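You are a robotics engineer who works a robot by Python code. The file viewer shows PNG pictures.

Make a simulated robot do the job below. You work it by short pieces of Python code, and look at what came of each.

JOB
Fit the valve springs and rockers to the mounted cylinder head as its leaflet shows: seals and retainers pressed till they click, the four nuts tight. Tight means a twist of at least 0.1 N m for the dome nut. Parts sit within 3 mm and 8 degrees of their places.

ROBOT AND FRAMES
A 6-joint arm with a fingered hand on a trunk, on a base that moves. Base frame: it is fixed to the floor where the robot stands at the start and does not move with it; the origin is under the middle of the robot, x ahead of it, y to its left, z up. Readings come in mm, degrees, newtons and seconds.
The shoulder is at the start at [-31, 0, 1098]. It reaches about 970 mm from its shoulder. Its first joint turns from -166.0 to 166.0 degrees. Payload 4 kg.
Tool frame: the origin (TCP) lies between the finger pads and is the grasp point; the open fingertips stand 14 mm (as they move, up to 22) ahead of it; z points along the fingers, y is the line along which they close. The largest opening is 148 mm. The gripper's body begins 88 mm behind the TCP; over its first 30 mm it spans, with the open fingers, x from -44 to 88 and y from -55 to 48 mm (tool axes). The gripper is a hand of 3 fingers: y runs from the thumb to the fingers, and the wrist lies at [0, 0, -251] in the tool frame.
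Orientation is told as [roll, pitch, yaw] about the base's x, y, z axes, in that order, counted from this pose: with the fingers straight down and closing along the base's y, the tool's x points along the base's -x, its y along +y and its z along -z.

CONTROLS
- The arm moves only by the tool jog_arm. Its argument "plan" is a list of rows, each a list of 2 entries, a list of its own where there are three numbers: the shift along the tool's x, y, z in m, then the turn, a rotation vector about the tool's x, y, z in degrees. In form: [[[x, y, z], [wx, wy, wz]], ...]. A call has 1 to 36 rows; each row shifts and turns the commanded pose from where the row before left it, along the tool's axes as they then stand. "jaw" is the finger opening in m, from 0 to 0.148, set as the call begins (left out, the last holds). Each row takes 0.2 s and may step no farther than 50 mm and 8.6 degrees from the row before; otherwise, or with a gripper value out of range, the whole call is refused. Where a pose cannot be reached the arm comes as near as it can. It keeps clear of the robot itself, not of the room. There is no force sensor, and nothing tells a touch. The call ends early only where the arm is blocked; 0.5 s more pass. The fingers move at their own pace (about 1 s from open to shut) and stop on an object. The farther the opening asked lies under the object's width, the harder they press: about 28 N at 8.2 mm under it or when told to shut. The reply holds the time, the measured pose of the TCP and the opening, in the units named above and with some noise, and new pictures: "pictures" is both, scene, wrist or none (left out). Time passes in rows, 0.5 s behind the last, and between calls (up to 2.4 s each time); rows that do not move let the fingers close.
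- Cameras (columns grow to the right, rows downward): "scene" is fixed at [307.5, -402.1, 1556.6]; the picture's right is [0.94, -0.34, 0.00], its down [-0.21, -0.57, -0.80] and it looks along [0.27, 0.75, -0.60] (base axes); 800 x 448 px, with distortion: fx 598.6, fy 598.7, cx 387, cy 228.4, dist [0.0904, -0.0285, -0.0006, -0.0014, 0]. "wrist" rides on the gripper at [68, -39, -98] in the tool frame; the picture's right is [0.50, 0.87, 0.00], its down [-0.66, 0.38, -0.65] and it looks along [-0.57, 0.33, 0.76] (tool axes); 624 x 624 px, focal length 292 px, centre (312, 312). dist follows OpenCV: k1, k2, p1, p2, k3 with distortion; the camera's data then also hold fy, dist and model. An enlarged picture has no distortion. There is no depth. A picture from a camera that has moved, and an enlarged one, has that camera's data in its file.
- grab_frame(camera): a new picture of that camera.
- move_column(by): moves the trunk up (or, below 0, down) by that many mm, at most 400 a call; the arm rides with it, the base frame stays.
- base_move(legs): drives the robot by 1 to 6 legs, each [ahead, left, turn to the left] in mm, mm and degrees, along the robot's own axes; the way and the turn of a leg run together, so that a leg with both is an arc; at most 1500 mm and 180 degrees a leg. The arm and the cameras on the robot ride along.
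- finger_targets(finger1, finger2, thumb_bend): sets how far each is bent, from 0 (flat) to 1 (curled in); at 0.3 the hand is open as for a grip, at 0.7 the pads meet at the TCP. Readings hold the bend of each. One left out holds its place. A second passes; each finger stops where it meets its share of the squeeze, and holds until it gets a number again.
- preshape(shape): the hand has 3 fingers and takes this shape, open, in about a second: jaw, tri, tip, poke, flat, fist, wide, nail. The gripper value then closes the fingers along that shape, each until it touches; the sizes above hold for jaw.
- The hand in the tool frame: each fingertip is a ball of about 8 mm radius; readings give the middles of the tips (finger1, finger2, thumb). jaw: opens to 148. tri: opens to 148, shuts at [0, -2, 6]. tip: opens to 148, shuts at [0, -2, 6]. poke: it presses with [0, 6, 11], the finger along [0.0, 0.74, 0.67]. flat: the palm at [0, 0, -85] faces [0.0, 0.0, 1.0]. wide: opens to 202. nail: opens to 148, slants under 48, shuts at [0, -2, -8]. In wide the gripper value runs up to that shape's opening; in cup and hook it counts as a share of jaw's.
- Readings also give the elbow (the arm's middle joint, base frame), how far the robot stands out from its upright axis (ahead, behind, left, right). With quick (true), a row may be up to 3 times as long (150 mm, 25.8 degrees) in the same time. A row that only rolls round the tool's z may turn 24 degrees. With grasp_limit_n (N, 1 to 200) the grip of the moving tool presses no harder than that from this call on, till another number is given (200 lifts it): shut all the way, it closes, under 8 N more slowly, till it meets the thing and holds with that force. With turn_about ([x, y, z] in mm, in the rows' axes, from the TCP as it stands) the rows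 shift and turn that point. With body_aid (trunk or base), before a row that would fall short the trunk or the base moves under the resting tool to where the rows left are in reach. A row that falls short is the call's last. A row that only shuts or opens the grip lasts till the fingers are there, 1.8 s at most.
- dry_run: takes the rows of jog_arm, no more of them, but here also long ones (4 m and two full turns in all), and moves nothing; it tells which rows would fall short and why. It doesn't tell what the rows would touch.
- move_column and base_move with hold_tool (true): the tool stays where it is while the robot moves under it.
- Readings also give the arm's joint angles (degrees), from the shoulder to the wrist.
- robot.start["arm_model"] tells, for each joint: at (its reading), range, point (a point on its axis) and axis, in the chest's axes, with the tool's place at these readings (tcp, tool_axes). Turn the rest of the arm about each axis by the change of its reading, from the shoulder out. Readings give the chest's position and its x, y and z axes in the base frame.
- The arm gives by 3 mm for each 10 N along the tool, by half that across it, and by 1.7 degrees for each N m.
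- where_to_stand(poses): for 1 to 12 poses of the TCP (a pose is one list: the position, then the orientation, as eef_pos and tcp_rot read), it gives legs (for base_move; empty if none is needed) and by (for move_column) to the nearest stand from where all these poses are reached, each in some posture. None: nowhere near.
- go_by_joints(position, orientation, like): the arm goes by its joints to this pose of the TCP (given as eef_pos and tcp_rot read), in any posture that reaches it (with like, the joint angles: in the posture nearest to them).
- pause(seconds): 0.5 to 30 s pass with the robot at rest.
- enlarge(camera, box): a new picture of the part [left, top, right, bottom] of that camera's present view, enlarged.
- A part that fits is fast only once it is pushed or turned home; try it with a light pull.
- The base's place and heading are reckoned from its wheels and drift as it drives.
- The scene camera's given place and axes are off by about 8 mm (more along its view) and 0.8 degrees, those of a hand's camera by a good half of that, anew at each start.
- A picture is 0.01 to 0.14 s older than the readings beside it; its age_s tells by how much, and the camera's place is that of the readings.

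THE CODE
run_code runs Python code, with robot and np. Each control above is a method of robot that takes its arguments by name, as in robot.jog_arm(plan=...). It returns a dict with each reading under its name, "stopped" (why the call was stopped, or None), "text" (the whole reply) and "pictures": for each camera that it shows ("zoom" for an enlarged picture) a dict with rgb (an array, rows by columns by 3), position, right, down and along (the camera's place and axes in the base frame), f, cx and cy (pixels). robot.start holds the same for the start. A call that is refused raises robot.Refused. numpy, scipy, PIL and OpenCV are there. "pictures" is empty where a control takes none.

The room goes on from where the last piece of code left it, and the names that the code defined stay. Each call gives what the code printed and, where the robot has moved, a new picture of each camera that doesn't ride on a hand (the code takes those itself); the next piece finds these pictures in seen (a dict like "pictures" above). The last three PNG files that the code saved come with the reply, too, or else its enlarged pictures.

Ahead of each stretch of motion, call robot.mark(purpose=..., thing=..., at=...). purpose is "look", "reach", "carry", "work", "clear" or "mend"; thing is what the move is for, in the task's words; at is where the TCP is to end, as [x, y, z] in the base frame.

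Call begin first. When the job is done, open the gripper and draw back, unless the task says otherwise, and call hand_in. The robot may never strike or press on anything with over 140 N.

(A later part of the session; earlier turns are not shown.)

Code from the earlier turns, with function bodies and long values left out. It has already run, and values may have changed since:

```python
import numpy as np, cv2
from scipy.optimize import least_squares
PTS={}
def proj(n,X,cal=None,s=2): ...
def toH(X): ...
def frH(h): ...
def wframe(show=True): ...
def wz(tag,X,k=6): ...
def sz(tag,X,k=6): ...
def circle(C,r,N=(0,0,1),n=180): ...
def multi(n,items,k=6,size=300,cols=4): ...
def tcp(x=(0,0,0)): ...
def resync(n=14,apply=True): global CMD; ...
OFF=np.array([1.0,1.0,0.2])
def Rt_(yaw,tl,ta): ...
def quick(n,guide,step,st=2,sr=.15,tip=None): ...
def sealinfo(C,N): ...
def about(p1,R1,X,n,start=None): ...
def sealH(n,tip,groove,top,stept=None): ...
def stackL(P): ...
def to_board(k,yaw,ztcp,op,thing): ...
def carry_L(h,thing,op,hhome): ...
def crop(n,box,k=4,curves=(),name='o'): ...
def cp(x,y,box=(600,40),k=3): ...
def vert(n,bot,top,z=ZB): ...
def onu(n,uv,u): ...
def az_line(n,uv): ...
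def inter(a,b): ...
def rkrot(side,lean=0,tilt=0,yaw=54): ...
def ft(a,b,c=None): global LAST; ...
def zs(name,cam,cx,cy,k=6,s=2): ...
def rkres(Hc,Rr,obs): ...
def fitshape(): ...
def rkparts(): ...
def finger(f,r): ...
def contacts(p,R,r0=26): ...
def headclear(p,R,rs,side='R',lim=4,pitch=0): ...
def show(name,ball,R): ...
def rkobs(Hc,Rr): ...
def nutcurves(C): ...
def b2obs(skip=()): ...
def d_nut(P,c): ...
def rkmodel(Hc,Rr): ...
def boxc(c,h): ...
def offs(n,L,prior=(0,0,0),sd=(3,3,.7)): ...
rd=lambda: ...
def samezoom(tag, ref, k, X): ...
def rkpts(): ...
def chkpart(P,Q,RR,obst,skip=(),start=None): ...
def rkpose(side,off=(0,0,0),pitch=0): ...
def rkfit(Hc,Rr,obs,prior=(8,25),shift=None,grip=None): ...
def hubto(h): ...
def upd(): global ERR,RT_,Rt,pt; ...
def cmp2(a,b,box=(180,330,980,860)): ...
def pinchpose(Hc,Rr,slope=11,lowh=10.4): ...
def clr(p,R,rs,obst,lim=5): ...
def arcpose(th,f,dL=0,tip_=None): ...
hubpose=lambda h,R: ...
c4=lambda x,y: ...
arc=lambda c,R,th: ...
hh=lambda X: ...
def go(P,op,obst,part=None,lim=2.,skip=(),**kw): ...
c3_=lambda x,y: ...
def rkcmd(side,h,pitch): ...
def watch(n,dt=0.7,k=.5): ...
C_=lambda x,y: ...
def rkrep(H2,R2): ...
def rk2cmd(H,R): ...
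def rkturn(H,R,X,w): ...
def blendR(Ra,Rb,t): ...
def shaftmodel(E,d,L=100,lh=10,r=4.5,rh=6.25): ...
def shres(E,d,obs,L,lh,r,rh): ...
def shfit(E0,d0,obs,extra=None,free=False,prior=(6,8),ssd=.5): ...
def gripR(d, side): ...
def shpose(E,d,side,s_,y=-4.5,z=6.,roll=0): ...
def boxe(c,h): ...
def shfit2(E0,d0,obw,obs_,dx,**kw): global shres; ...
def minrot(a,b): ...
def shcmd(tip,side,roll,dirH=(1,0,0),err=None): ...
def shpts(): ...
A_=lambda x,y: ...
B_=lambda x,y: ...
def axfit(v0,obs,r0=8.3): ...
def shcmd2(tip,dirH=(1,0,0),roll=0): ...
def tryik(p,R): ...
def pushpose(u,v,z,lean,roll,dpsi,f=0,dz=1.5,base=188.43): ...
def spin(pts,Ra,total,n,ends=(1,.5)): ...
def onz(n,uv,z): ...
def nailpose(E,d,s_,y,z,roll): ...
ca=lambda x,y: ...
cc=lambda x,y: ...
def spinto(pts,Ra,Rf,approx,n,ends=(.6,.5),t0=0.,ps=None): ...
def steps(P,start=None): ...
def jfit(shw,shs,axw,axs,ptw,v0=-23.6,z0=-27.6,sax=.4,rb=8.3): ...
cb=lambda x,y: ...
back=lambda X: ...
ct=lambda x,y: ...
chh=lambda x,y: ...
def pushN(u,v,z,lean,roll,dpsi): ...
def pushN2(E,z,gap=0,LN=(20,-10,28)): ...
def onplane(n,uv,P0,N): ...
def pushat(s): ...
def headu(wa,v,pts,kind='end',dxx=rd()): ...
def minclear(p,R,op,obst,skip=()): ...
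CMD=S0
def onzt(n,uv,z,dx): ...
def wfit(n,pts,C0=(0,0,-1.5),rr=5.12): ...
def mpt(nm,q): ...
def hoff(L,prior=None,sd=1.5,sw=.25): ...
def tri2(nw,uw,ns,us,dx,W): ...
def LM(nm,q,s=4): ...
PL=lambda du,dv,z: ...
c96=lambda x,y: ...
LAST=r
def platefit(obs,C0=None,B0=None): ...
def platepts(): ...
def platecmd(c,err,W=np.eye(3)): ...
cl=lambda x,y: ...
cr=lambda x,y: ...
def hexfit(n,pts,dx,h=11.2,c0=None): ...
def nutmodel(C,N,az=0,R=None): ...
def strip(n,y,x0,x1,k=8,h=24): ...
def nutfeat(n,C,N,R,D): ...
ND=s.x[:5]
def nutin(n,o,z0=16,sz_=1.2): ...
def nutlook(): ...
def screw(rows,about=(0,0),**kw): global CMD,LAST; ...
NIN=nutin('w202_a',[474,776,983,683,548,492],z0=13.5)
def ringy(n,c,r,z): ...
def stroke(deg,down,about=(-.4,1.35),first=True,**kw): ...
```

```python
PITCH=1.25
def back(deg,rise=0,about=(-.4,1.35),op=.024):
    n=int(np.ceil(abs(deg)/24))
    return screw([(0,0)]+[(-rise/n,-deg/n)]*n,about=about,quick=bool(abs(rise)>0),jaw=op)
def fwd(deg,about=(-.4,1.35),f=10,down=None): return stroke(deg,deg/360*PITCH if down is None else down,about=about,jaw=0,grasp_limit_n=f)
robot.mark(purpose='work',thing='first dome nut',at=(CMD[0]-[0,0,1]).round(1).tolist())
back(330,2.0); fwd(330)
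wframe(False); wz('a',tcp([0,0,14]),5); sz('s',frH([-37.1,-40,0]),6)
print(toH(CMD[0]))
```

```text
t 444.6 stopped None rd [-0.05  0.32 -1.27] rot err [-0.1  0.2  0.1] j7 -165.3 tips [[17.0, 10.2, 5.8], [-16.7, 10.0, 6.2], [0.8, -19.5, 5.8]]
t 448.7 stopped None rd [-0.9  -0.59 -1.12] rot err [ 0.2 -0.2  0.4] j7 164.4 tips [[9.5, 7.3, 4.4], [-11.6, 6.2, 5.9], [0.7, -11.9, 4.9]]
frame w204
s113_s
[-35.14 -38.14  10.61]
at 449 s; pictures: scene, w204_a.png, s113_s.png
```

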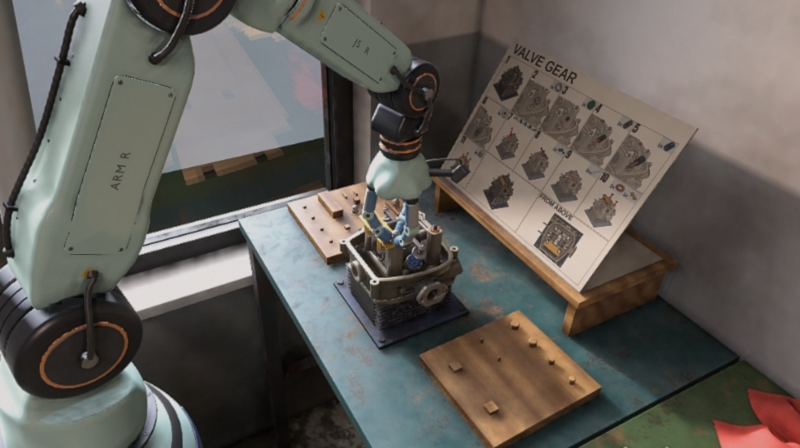

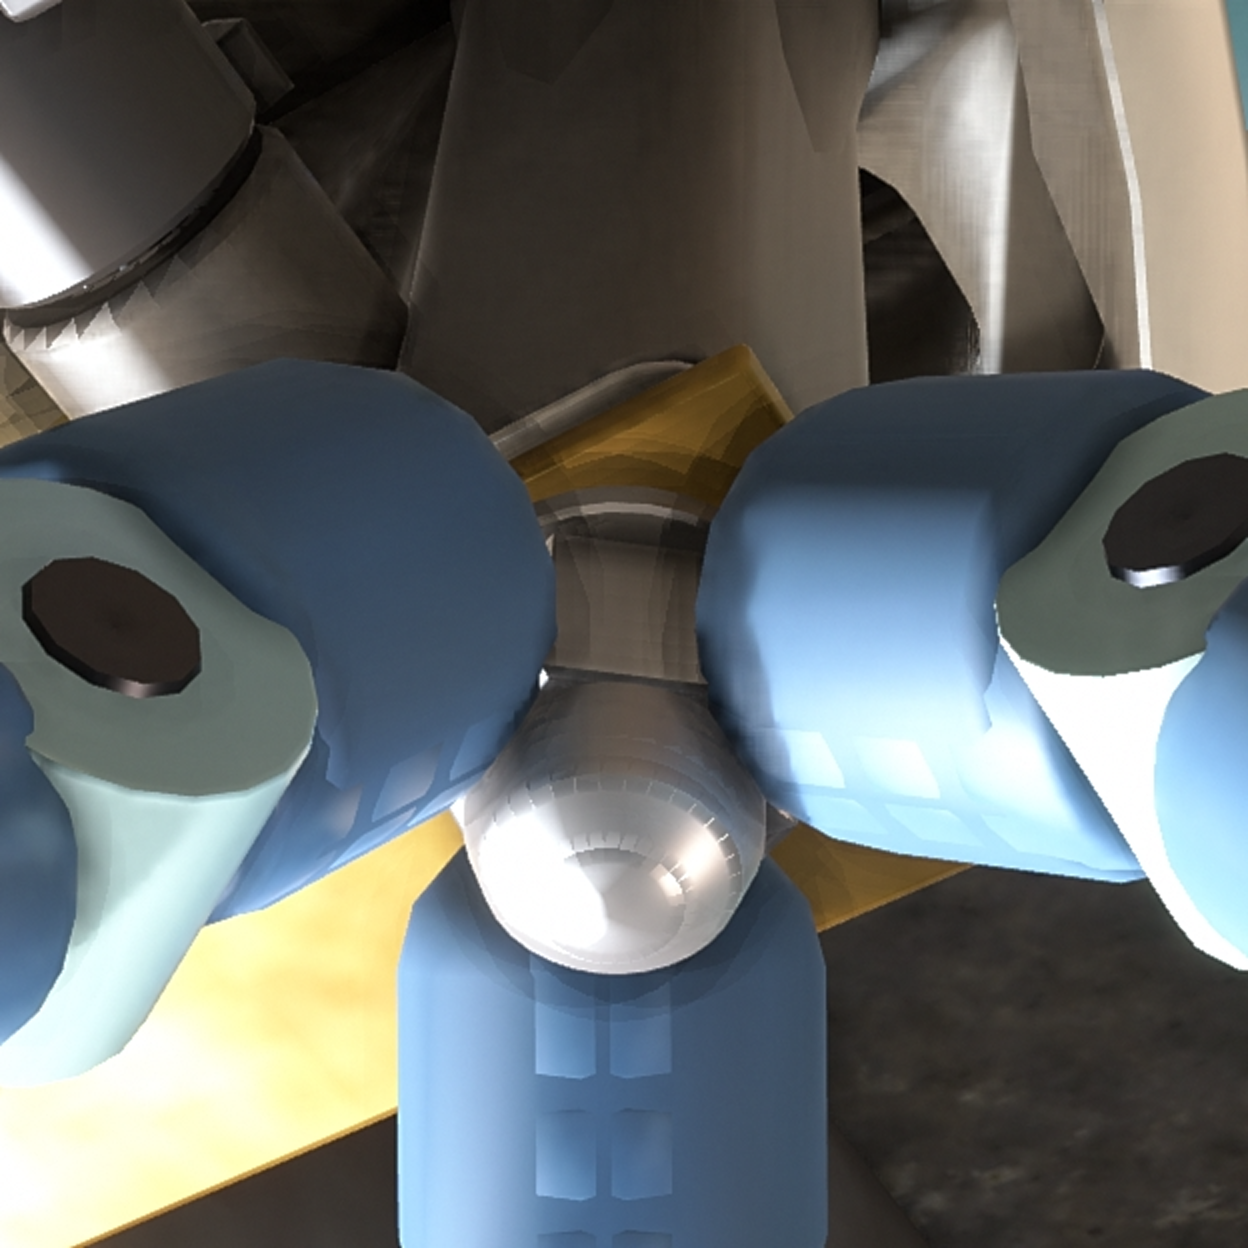

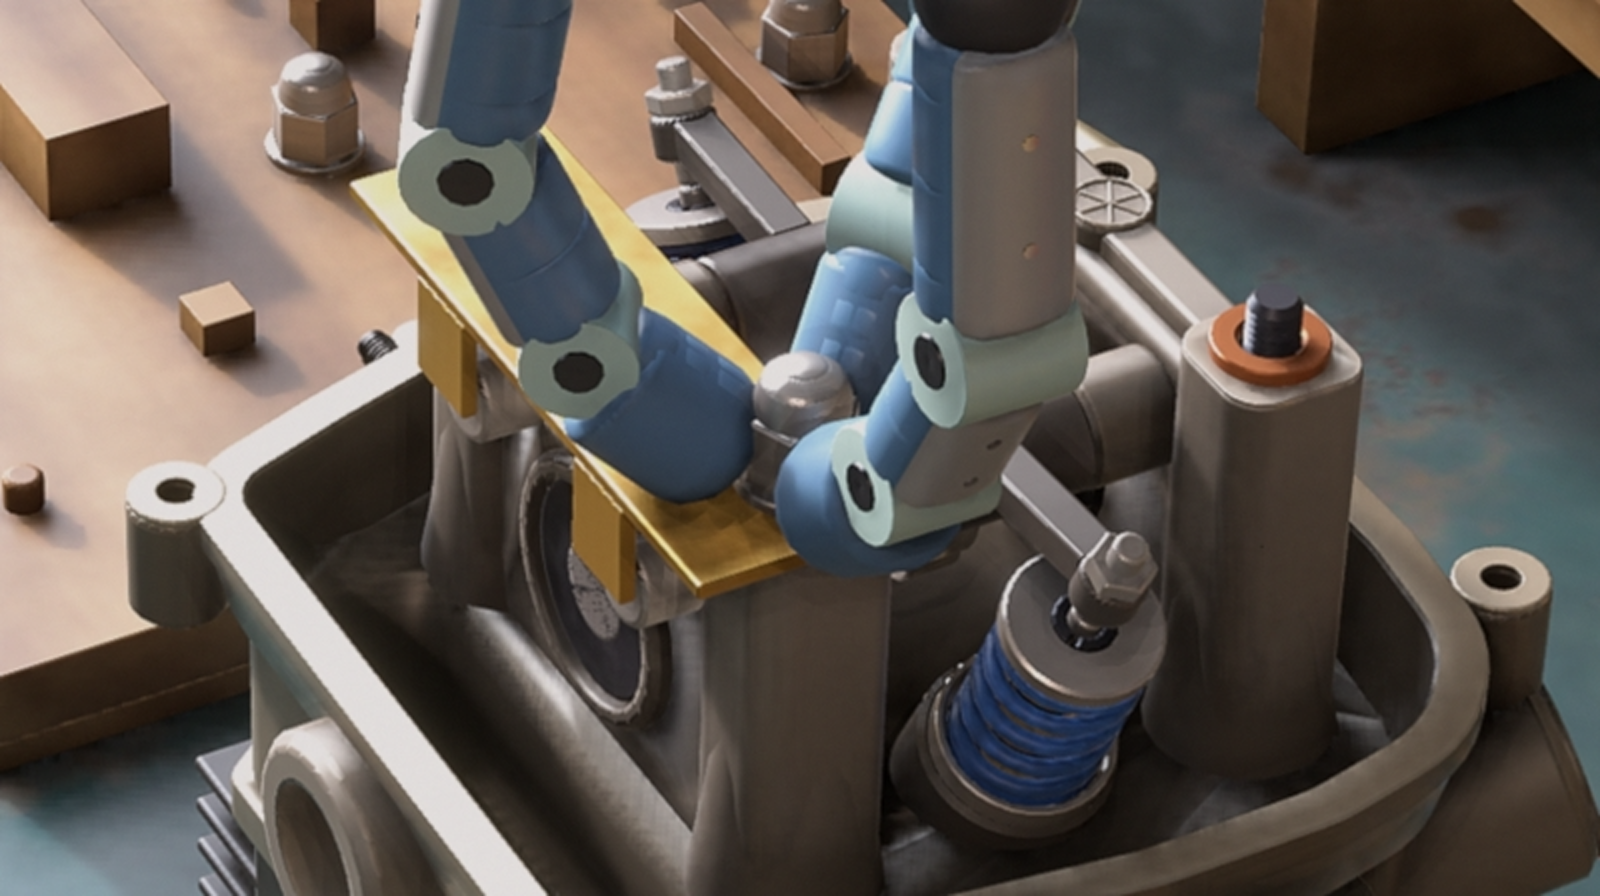

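```python
robot.mark(purpose='work',thing='first dome nut',at=(CMD[0]-[0,0,2]).round(1).tolist())
back(334,0.3); fwd(337,down=1.2)
back(336,0.3); fwd(336,down=1.2)
wframe(False); wz('a',tcp([0,0,14]),5); sz('s',frH([-37.1,-40,0]),6)
print(toH(CMD[0]))
```

```text
t 452.8 stopped None rd [-0.71  0.01 -2.02] rot err [-0.3  0.1 -0.3] j7 -169.9 tips [[16.9, 10.2, 5.8], [-17.4, 10.0, 6.1], [0.4, -19.5, 6.4]]
t 457.4 stopped None rd [ 0.59  0.07 -2.42] rot err [ 0.1 -0.2  0.3] j7 167.4 tips [[10.8, 5.8, 4.6], [-10.9, 7.1, 5.6], [0.3, -12.1, 5.2]]
t 461.5 stopped None rd [ 0.95  0.3  -2.22] rot err [-0.2  0.  -0.1] j7 -169.0 tips [[18.2, 10.5, 6.3], [-15.7, 11.9, 6.2], [0.0, -20.9, 5.9]]
t 465.8 stopped None rd [ 0.95 -0.19 -1.82] rot err [-0.2 -0.2  0.4] j7 167.6 tips [[7.9, 11.4, 4.6], [-14.1, 2.7, 3.9], [0.5, -10.6, 4.9]]
frame w205
s114_s
[-35.13 -38.21   8.81]
at 466 s; pictures: scene, w205_a.png, s114_s.png
```

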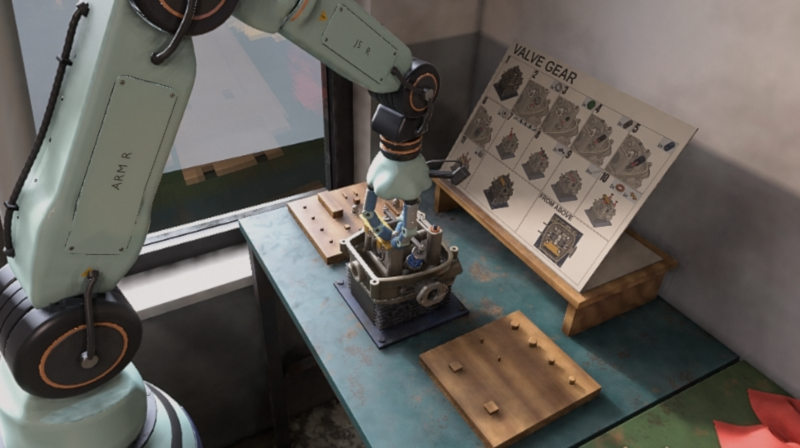

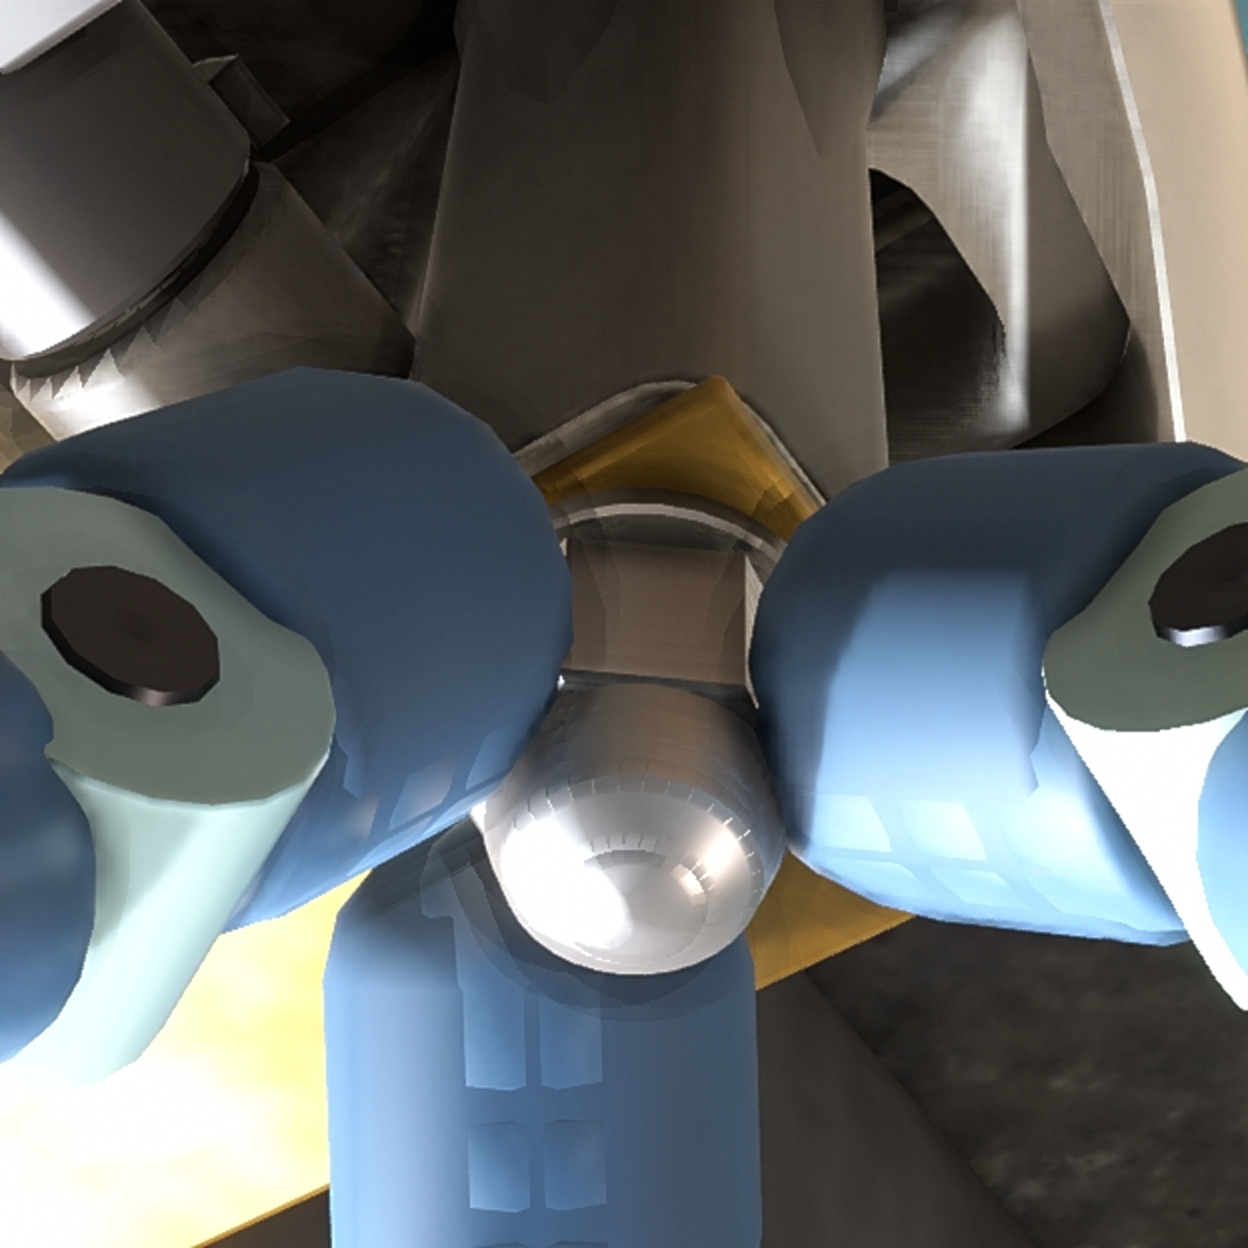

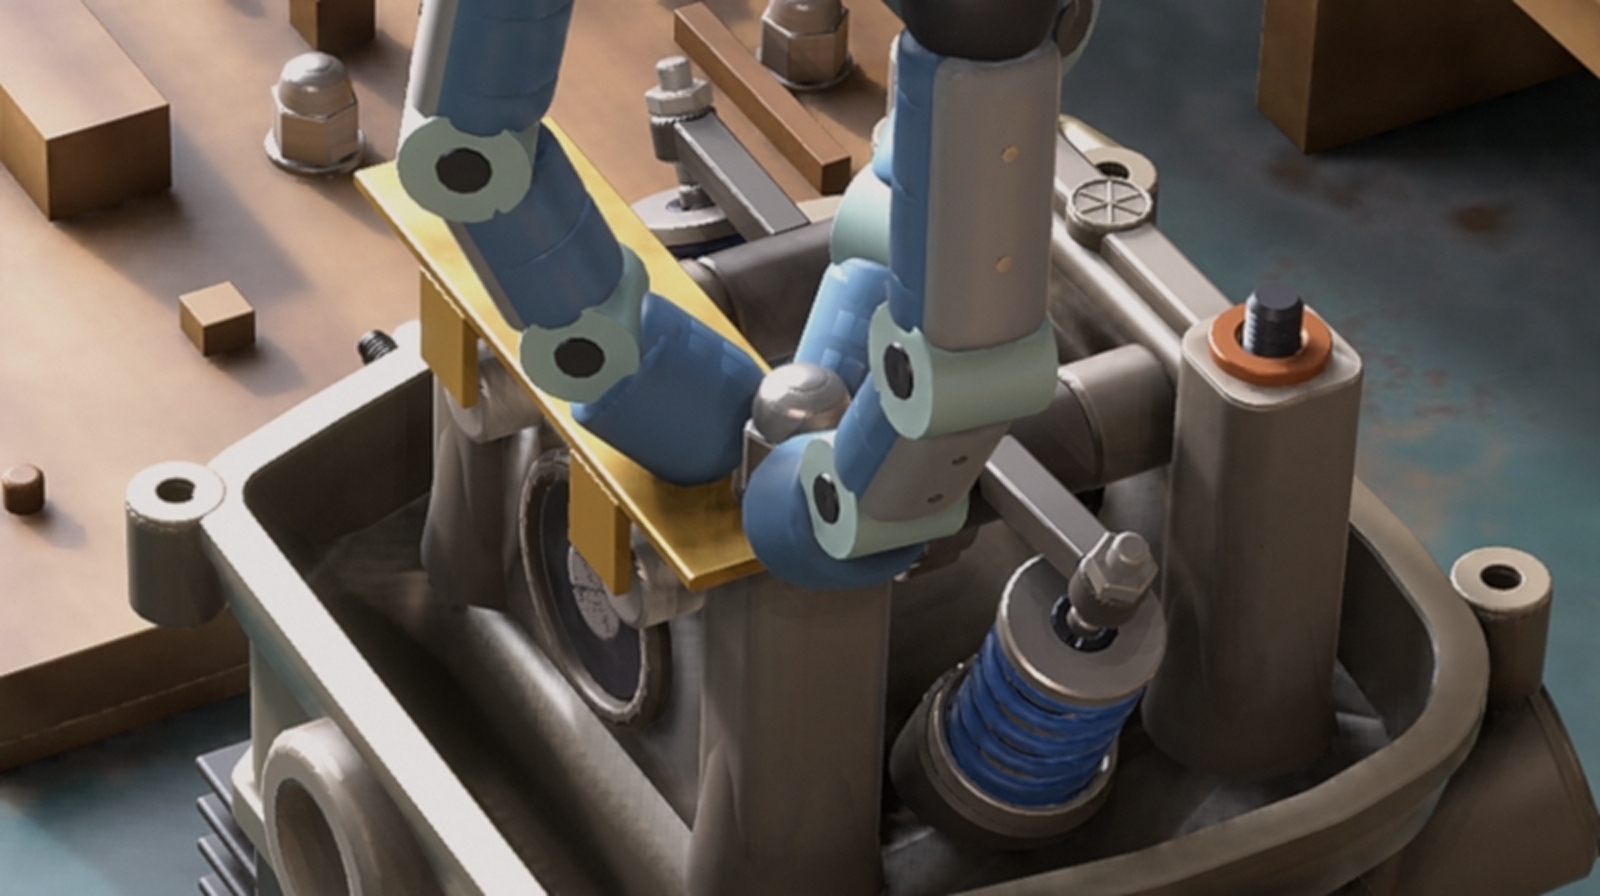

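```python
robot.mark(purpose='work',thing='first dome nut',at=(CMD[0]+[0,0,1.5]).round(1).tolist())
screw([(0,0),(-1.5,-6)]+[(0,-23.4)]*14,about=(-.4,1.35),jaw=0.024)
wframe(False); wz('a',tcp([0,0,14]),5); sz('s',frH([-37.1,-40,0]),6)
print(toH(CMD[0]))
```

```text
t 470.1 stopped None rd [ 0.65  0.3  -3.02] rot err [-0.1 -0.   0.1] j7 -166.3 tips [[17.5, 10.8, 4.7], [-16.6, 9.8, 4.8], [0.5, -19.9, 5.9]]
frame w206
s115_s
[-35.15 -38.86  10.31]
at 470 s; pictures: scene, w206_a.png, s115_s.png
```

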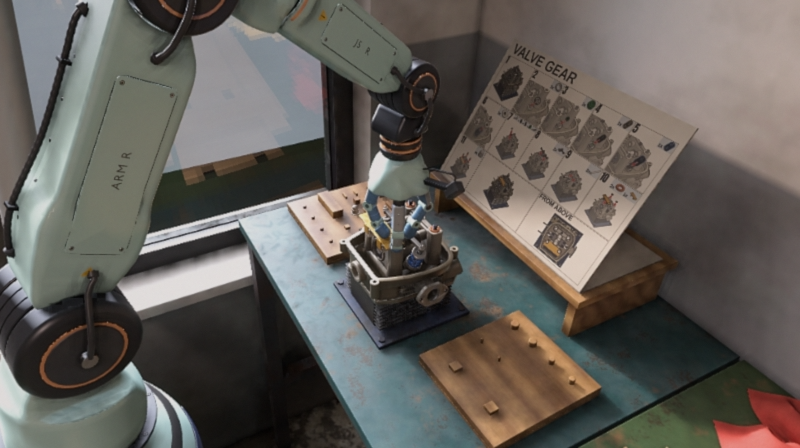

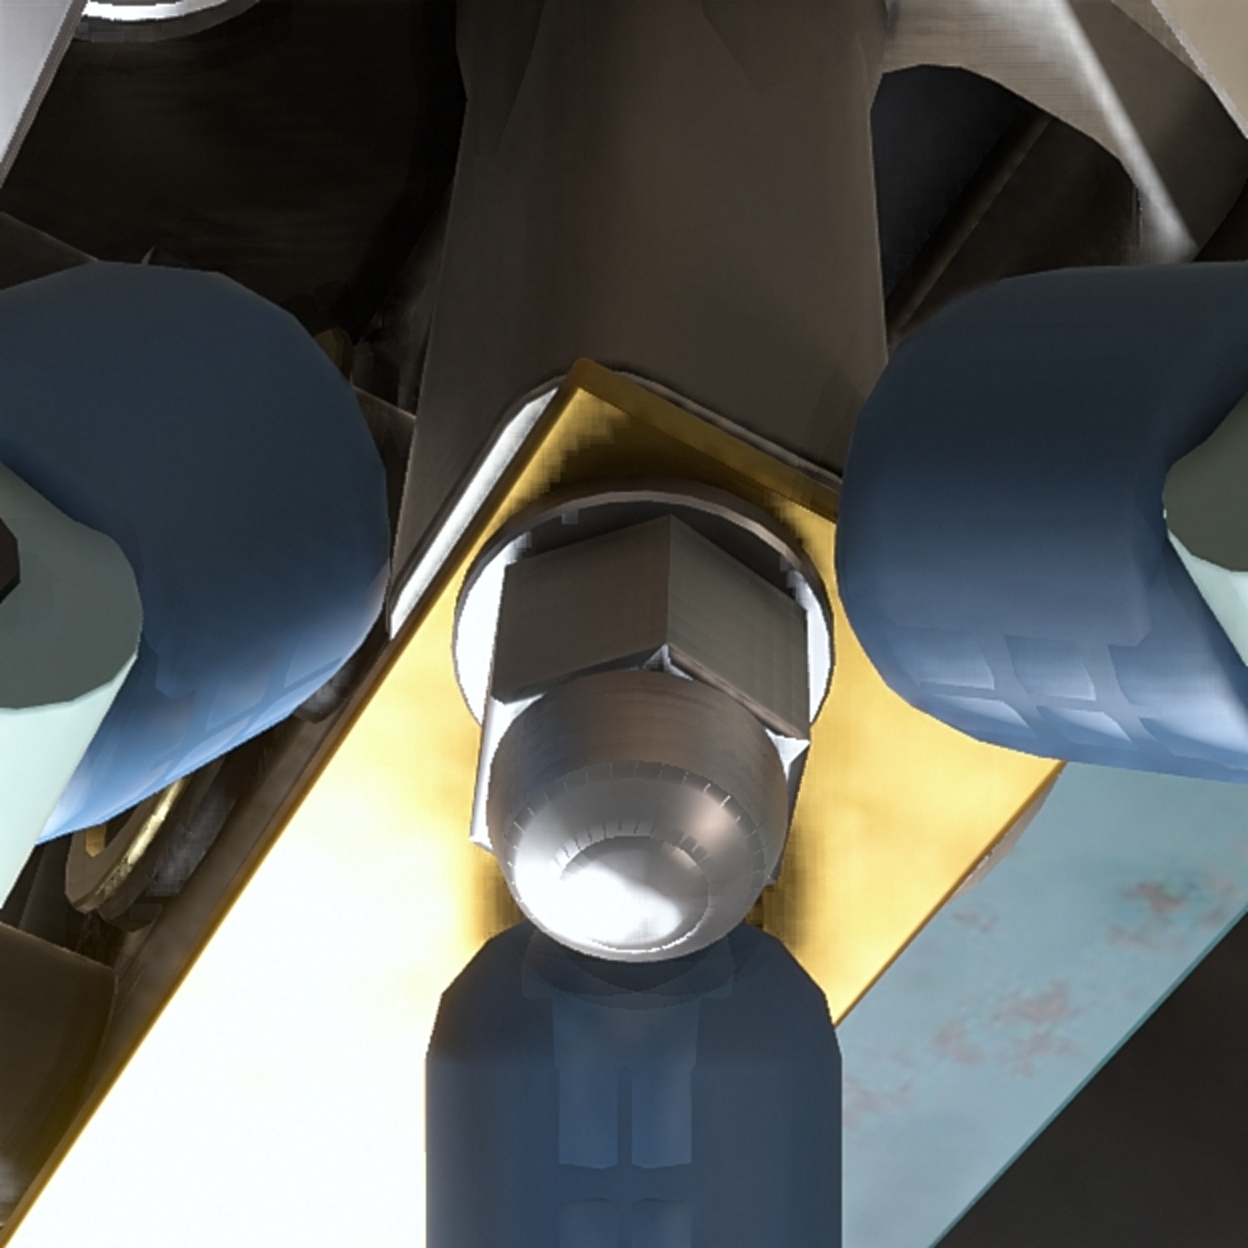

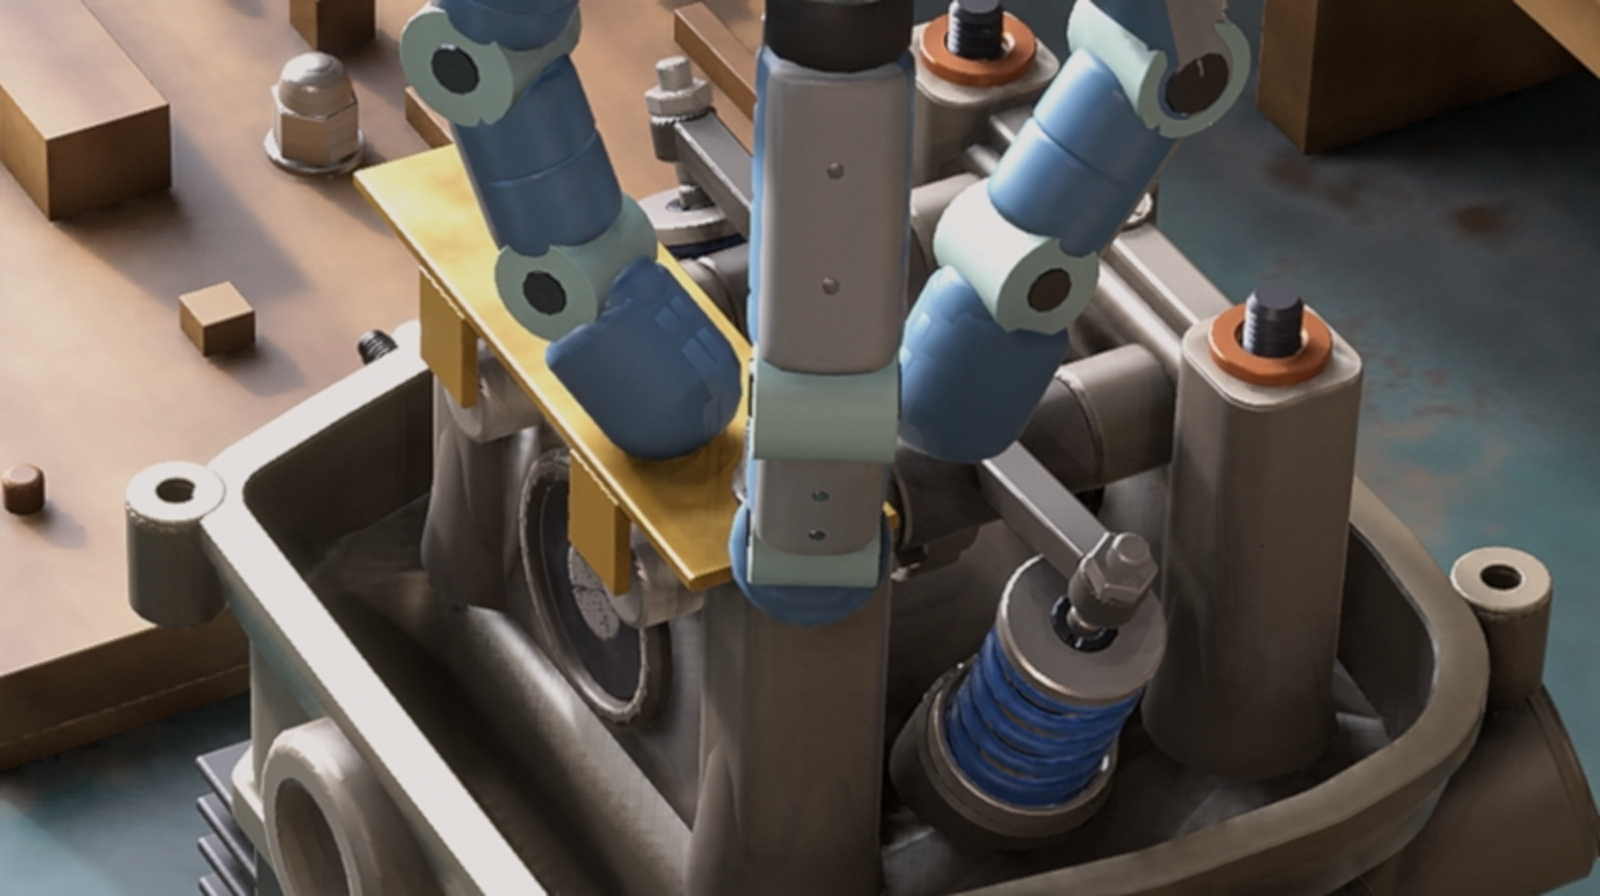

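```python
def nutfeat2(n,C,N):
    q=proj(n,circle(C+N*12.3,ND[0],N,181)); far=proj(n,circle(C+N*16,ND[1],N,181))[:,1].max(); fl=proj(n,circle(C,ND[4],N,181)); fl2=proj(n,circle(C+N*.9,ND[4],N,181))
    return np.array([q[:,0].min(),q[:,0].max(),far,min(fl[:,0].min(),fl2[:,0].min()),max(fl[:,0].max(),fl2[:,0].max()),fl[:,1].min()])
def nutin2(n,o,z0=14,xy0=(-.4,1.35),sxy=.8,pose=None):
    p,R=CMD if pose is None else pose
    s=least_squares(lambda x:np.r_[np.nan_to_num(nutfeat2(n,p+R@np.array([x[0],x[1],z0+x[2]]),np.array([0,0,1.]))-np.array(o,float))/1.2,(x[:2]-xy0)/sxy,x[2]/1.5],np.r_[xy0,0]); sd=np.sqrt(np.diag(np.linalg.inv(s.jac.T@s.jac)))
    print('nut base in tool',(s.x+[0,0,z0]).round(2),'sd',sd.round(2),'res',s.fun[:6].round(1)); return s.x+[0,0,z0]
nutin2('w206_a',[489,788,962,453,834,480])
wframe(True)
multi('wrist',[(k,PTS[k]) for k in ('studFR','star','studFL','earFR')],k=6,size=400,cols=4)
```

```text
nut base in tool [-1.6   1.97 15.59] sd [0.17 0.09 0.25] res [-0.8 -0.9 -1.2 -1.4  3.2  1.1]
frame w207
at 470 s; pictures: w207.png, multi.png
```

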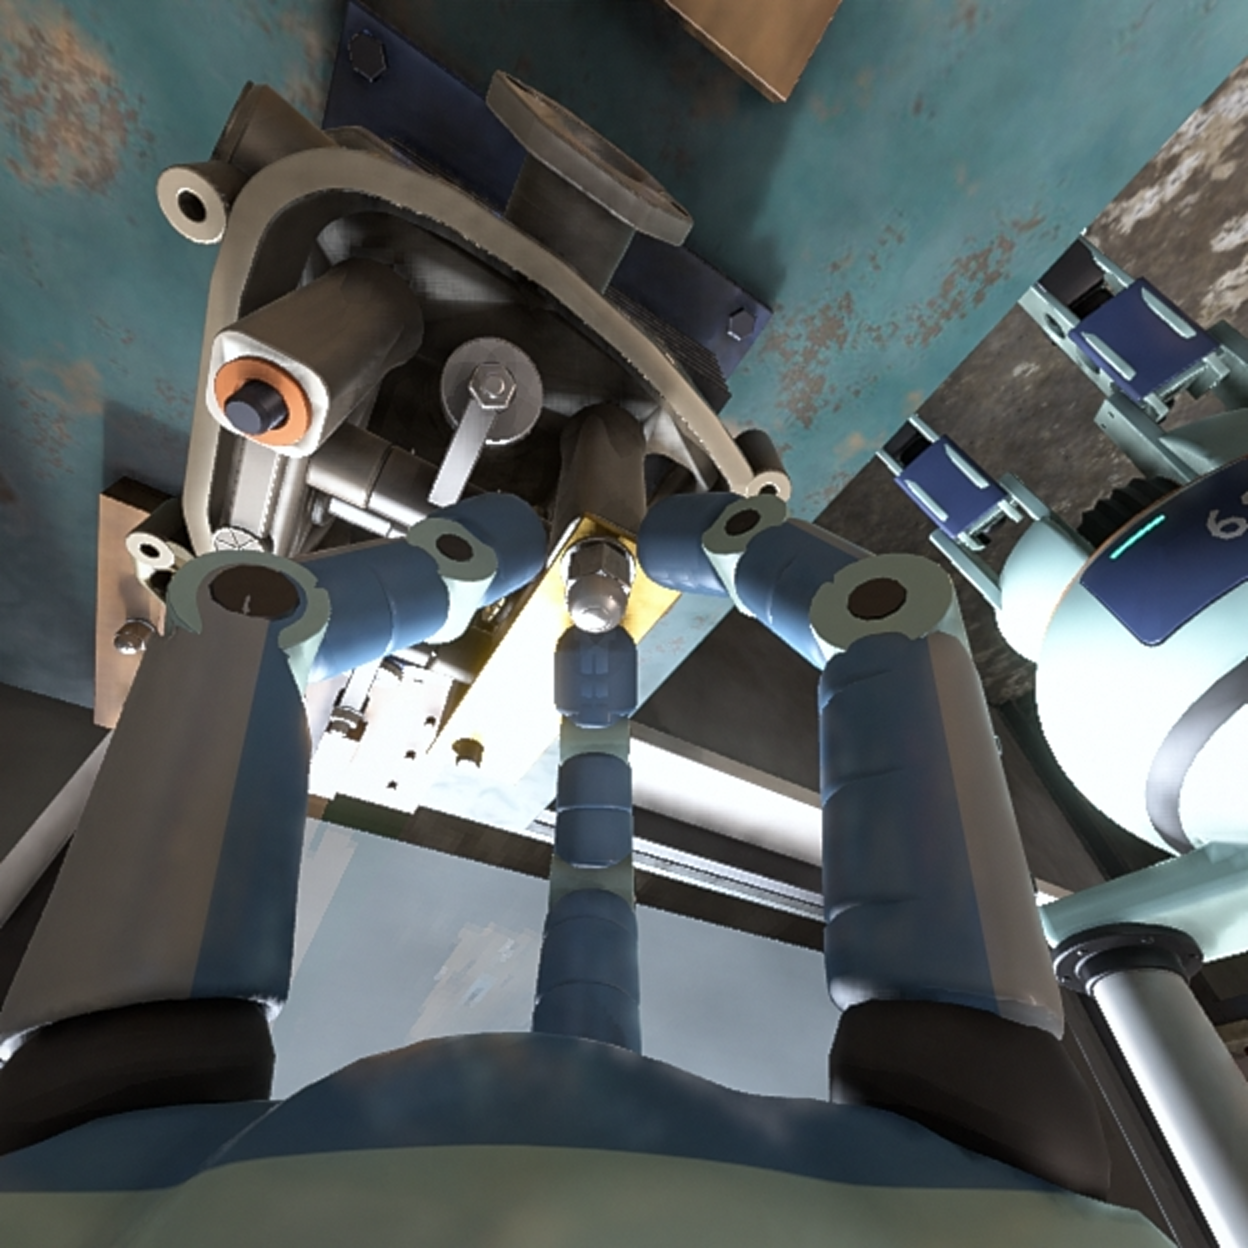

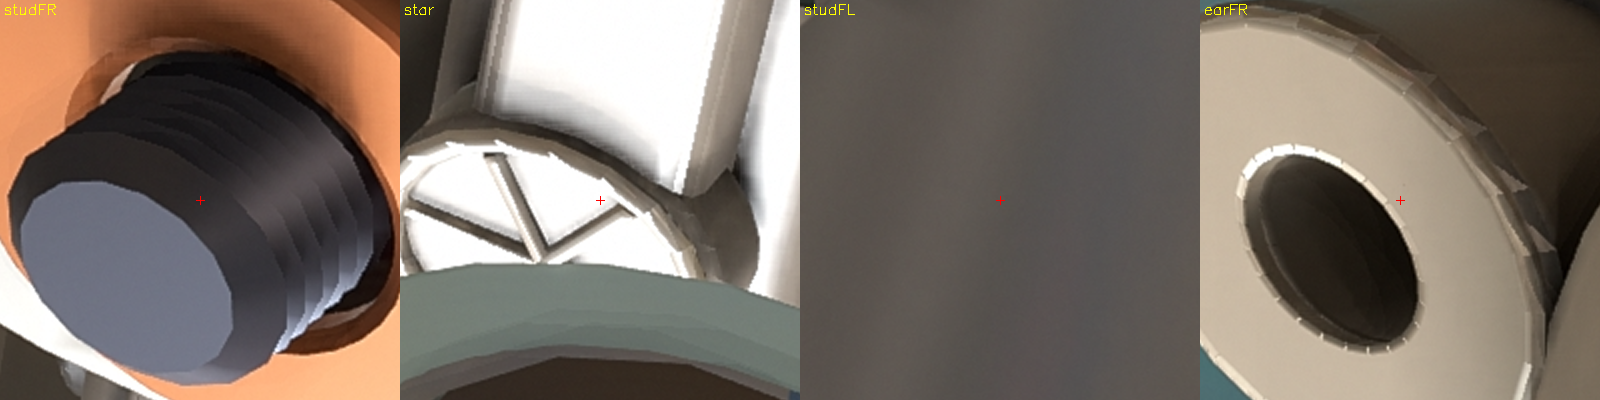

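```python
dx,W=hoff([LM('studFR',(126,277)),LM('star',(543,259)),LM('earFR',(1330,248),6)])
print('true TCP',toH(CMD[0]+dx))
for z in (-7.07,-8): print(z,(frH([-37.03,-40.03,z])-CMD[0]-dx)@(W@CMD[1]))
```

```text
hand offset (H) [-0.71 -2.01 -2.28] turn [ 0.08  0.15 -0.04] sd [0.15 0.41 0.52] res [-0.1 -0.5  0.   0.8  0.4 -0.2]
true TCP [-35.86 -40.86   8.03]
-7.07 [-0.83  1.11 15.1 ]
-8 [-0.83  1.11 16.03]
at 470 s; pictures: none, as the robot has not moved
```

```python
robot.mark(purpose='work',thing='first dome nut',at=(CMD[0]-[0,0,.5]).round(1).tolist())
fwd(168,about=(-.6,1.3),f=12,down=.4)
wframe(False); wz('a',tcp([0,0,14]),5); sz('s',frH([-37.1,-40,0]),6)
print(toH(CMD[0]))
```

```text
t 473.2 stopped None rd [  1.62 -11.62  -1.92] rot err [-0.41 -0.8  -0.8 ] j7 1.3 tips [[22.7, -2.0, 5.6], [-3.5, 4.5, 1.4], [-0.3, -13.9, 7.1]]
frame w208
s116_s
[-37.87 -38.     9.91]
at 473 s; pictures: scene, w208_a.png, s116_s.png
```

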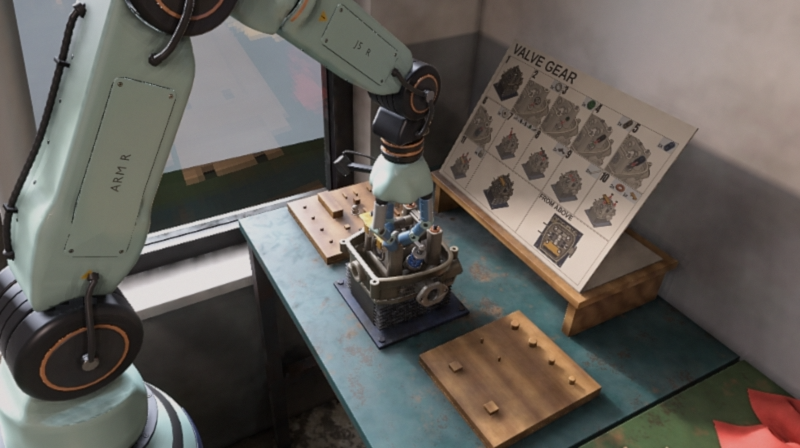

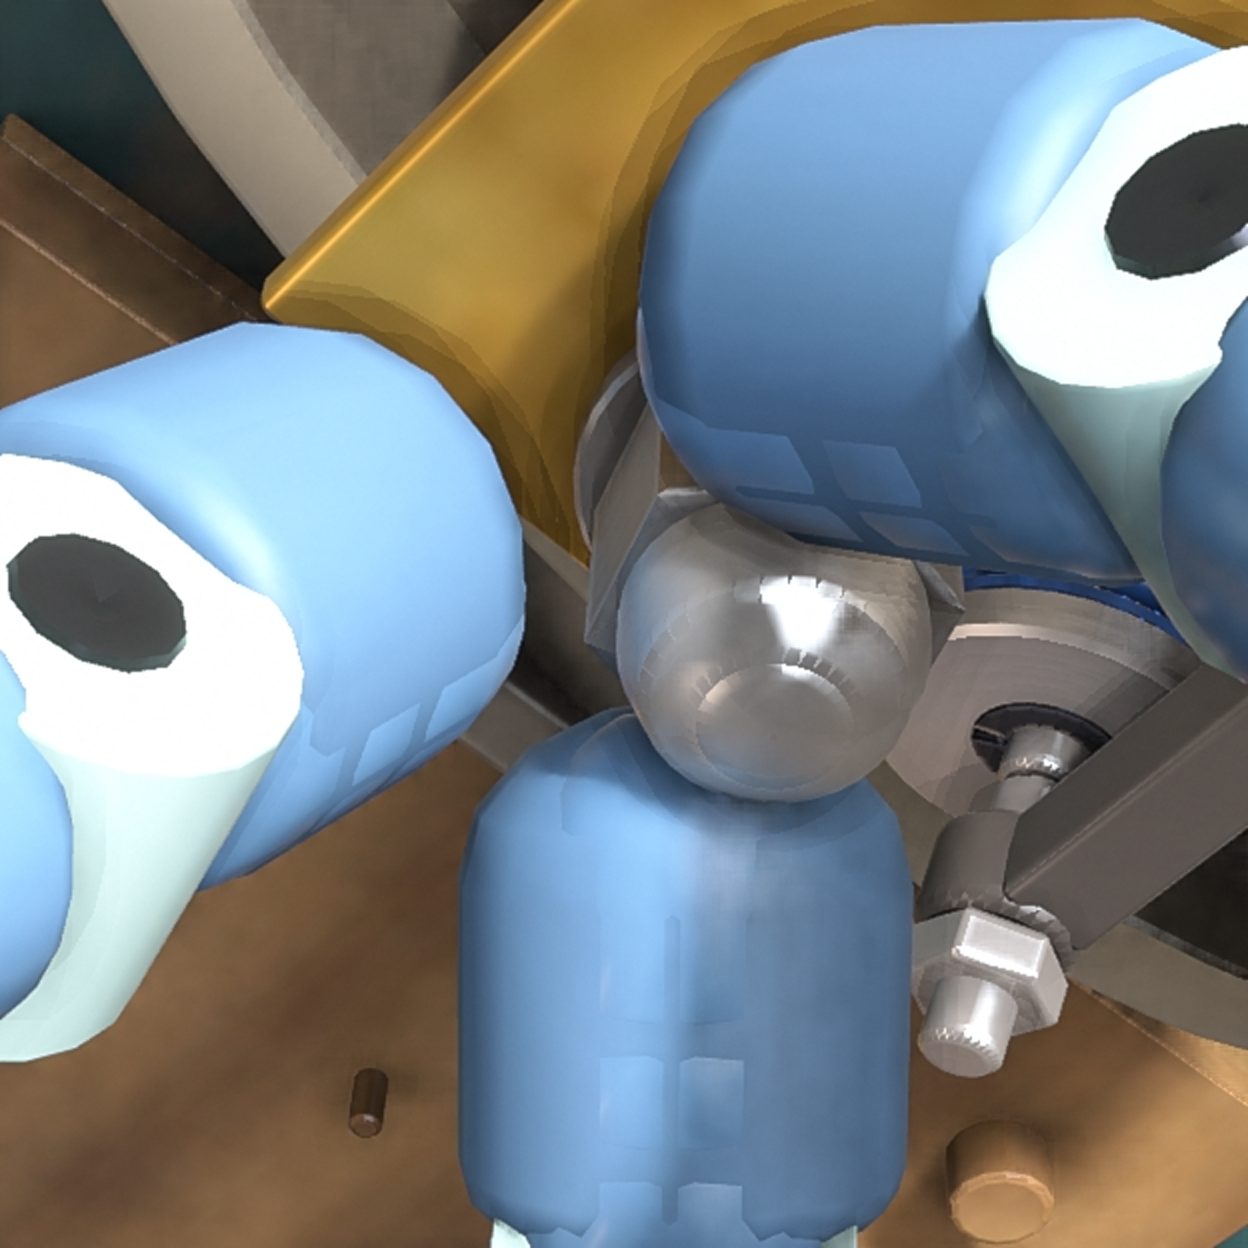

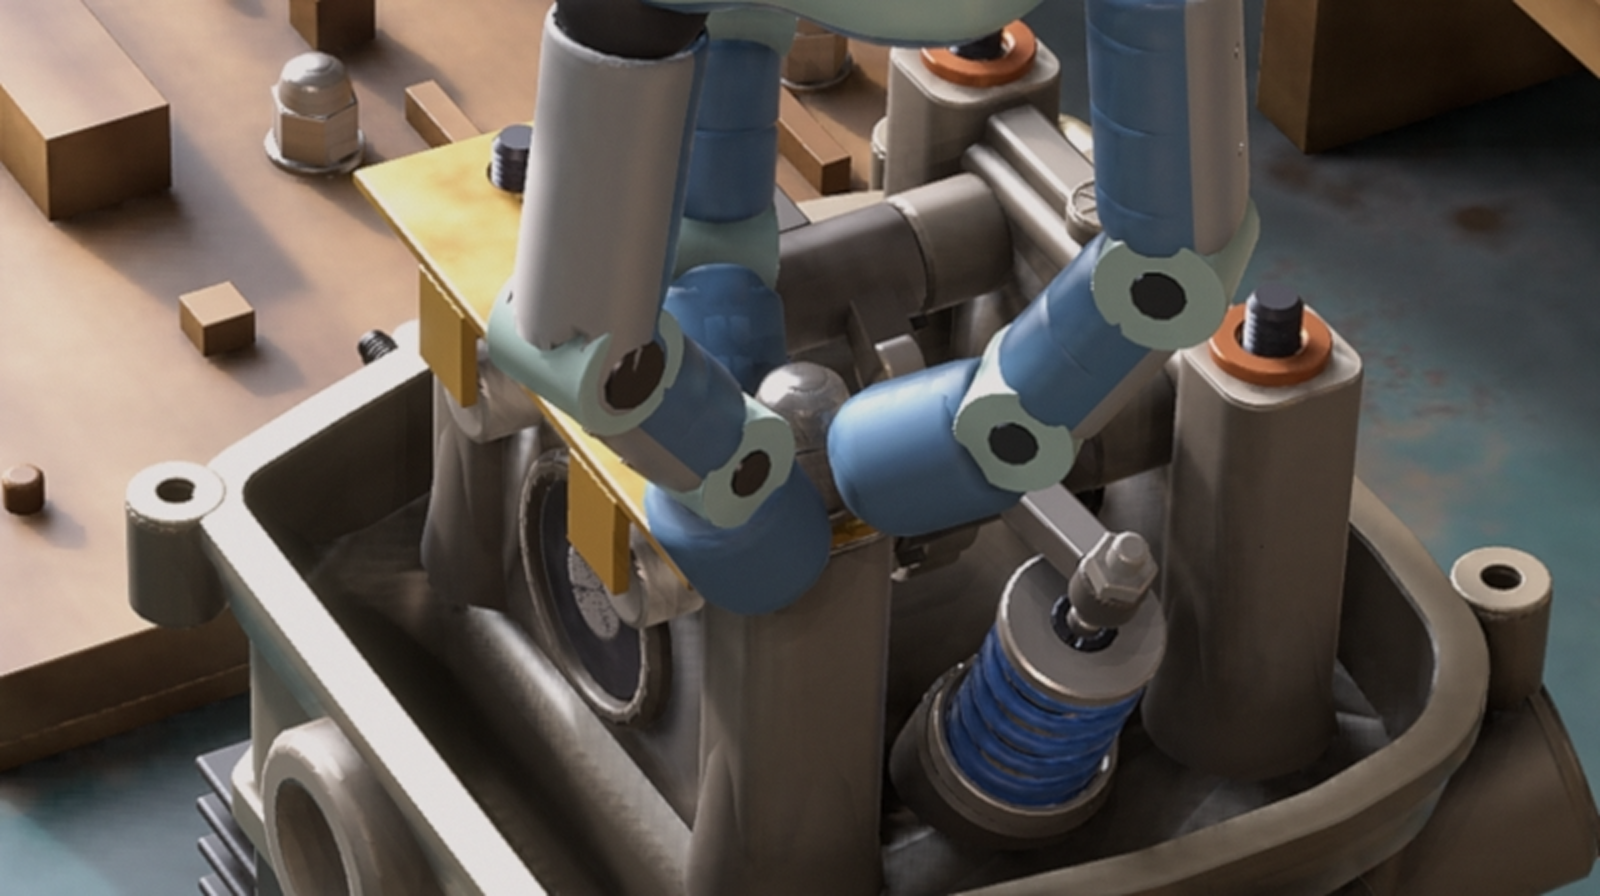

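```python
print(LAST['text'])
new=resync(apply=False); print(toH(new[0]+OFF),toH(CMD[0]))
wframe(True)
```

```text
time_s: 473.2
eef_pos: [597.1, 276.9, 991.1]
tcp_rot: [0.4, -0.8, -67.6]
grip_width: 12.3
shape: jaw
bend: [0.65, 0.73, 0.67]
fingertips: [[22.7, -2.0, 5.6], [-3.5, 4.5, 1.4], [-0.3, -13.9, 7.1]]
joint angles: [-20.4, 12.3, 0.0, 108.9, -5.3, 50.3, 1.3]
elbow: [323.9, 171.2, 1432.5]
joints allow a turn about the tool's z of: [170.0, -170.0]
trunk travel left (down, up): [-250.0, 67.0]
robot x, y, heading: [194.5, 128.5, 0.2]
stands out: [460.0, 293.0, 339.0, 260.0]
chest position: [132.9, 128.8, 1100.6]
chest axes: [[0.9877, 0.0039, -0.1564], [-0.0035, 1.0, 0.0028], [0.1564, -0.0023, 0.9877]]
rms 0.27 cmd [593.4  287.72 990.55] cmd-read [-3.7  10.82 -0.55  0.39  0.78  0.93] new-old [-1.39 -1.45 -2.67] [-0.01 -0.02  0.13] tips [[22.0, -2.1, 5.0], [-3.0, 5.1, 1.0], [0.0, -14.2, 5.9]]
[-38.32 -38.38   7.45] [-37.87 -38.     9.91]
frame w209
at 473 s; pictures: scene, w209.png
```

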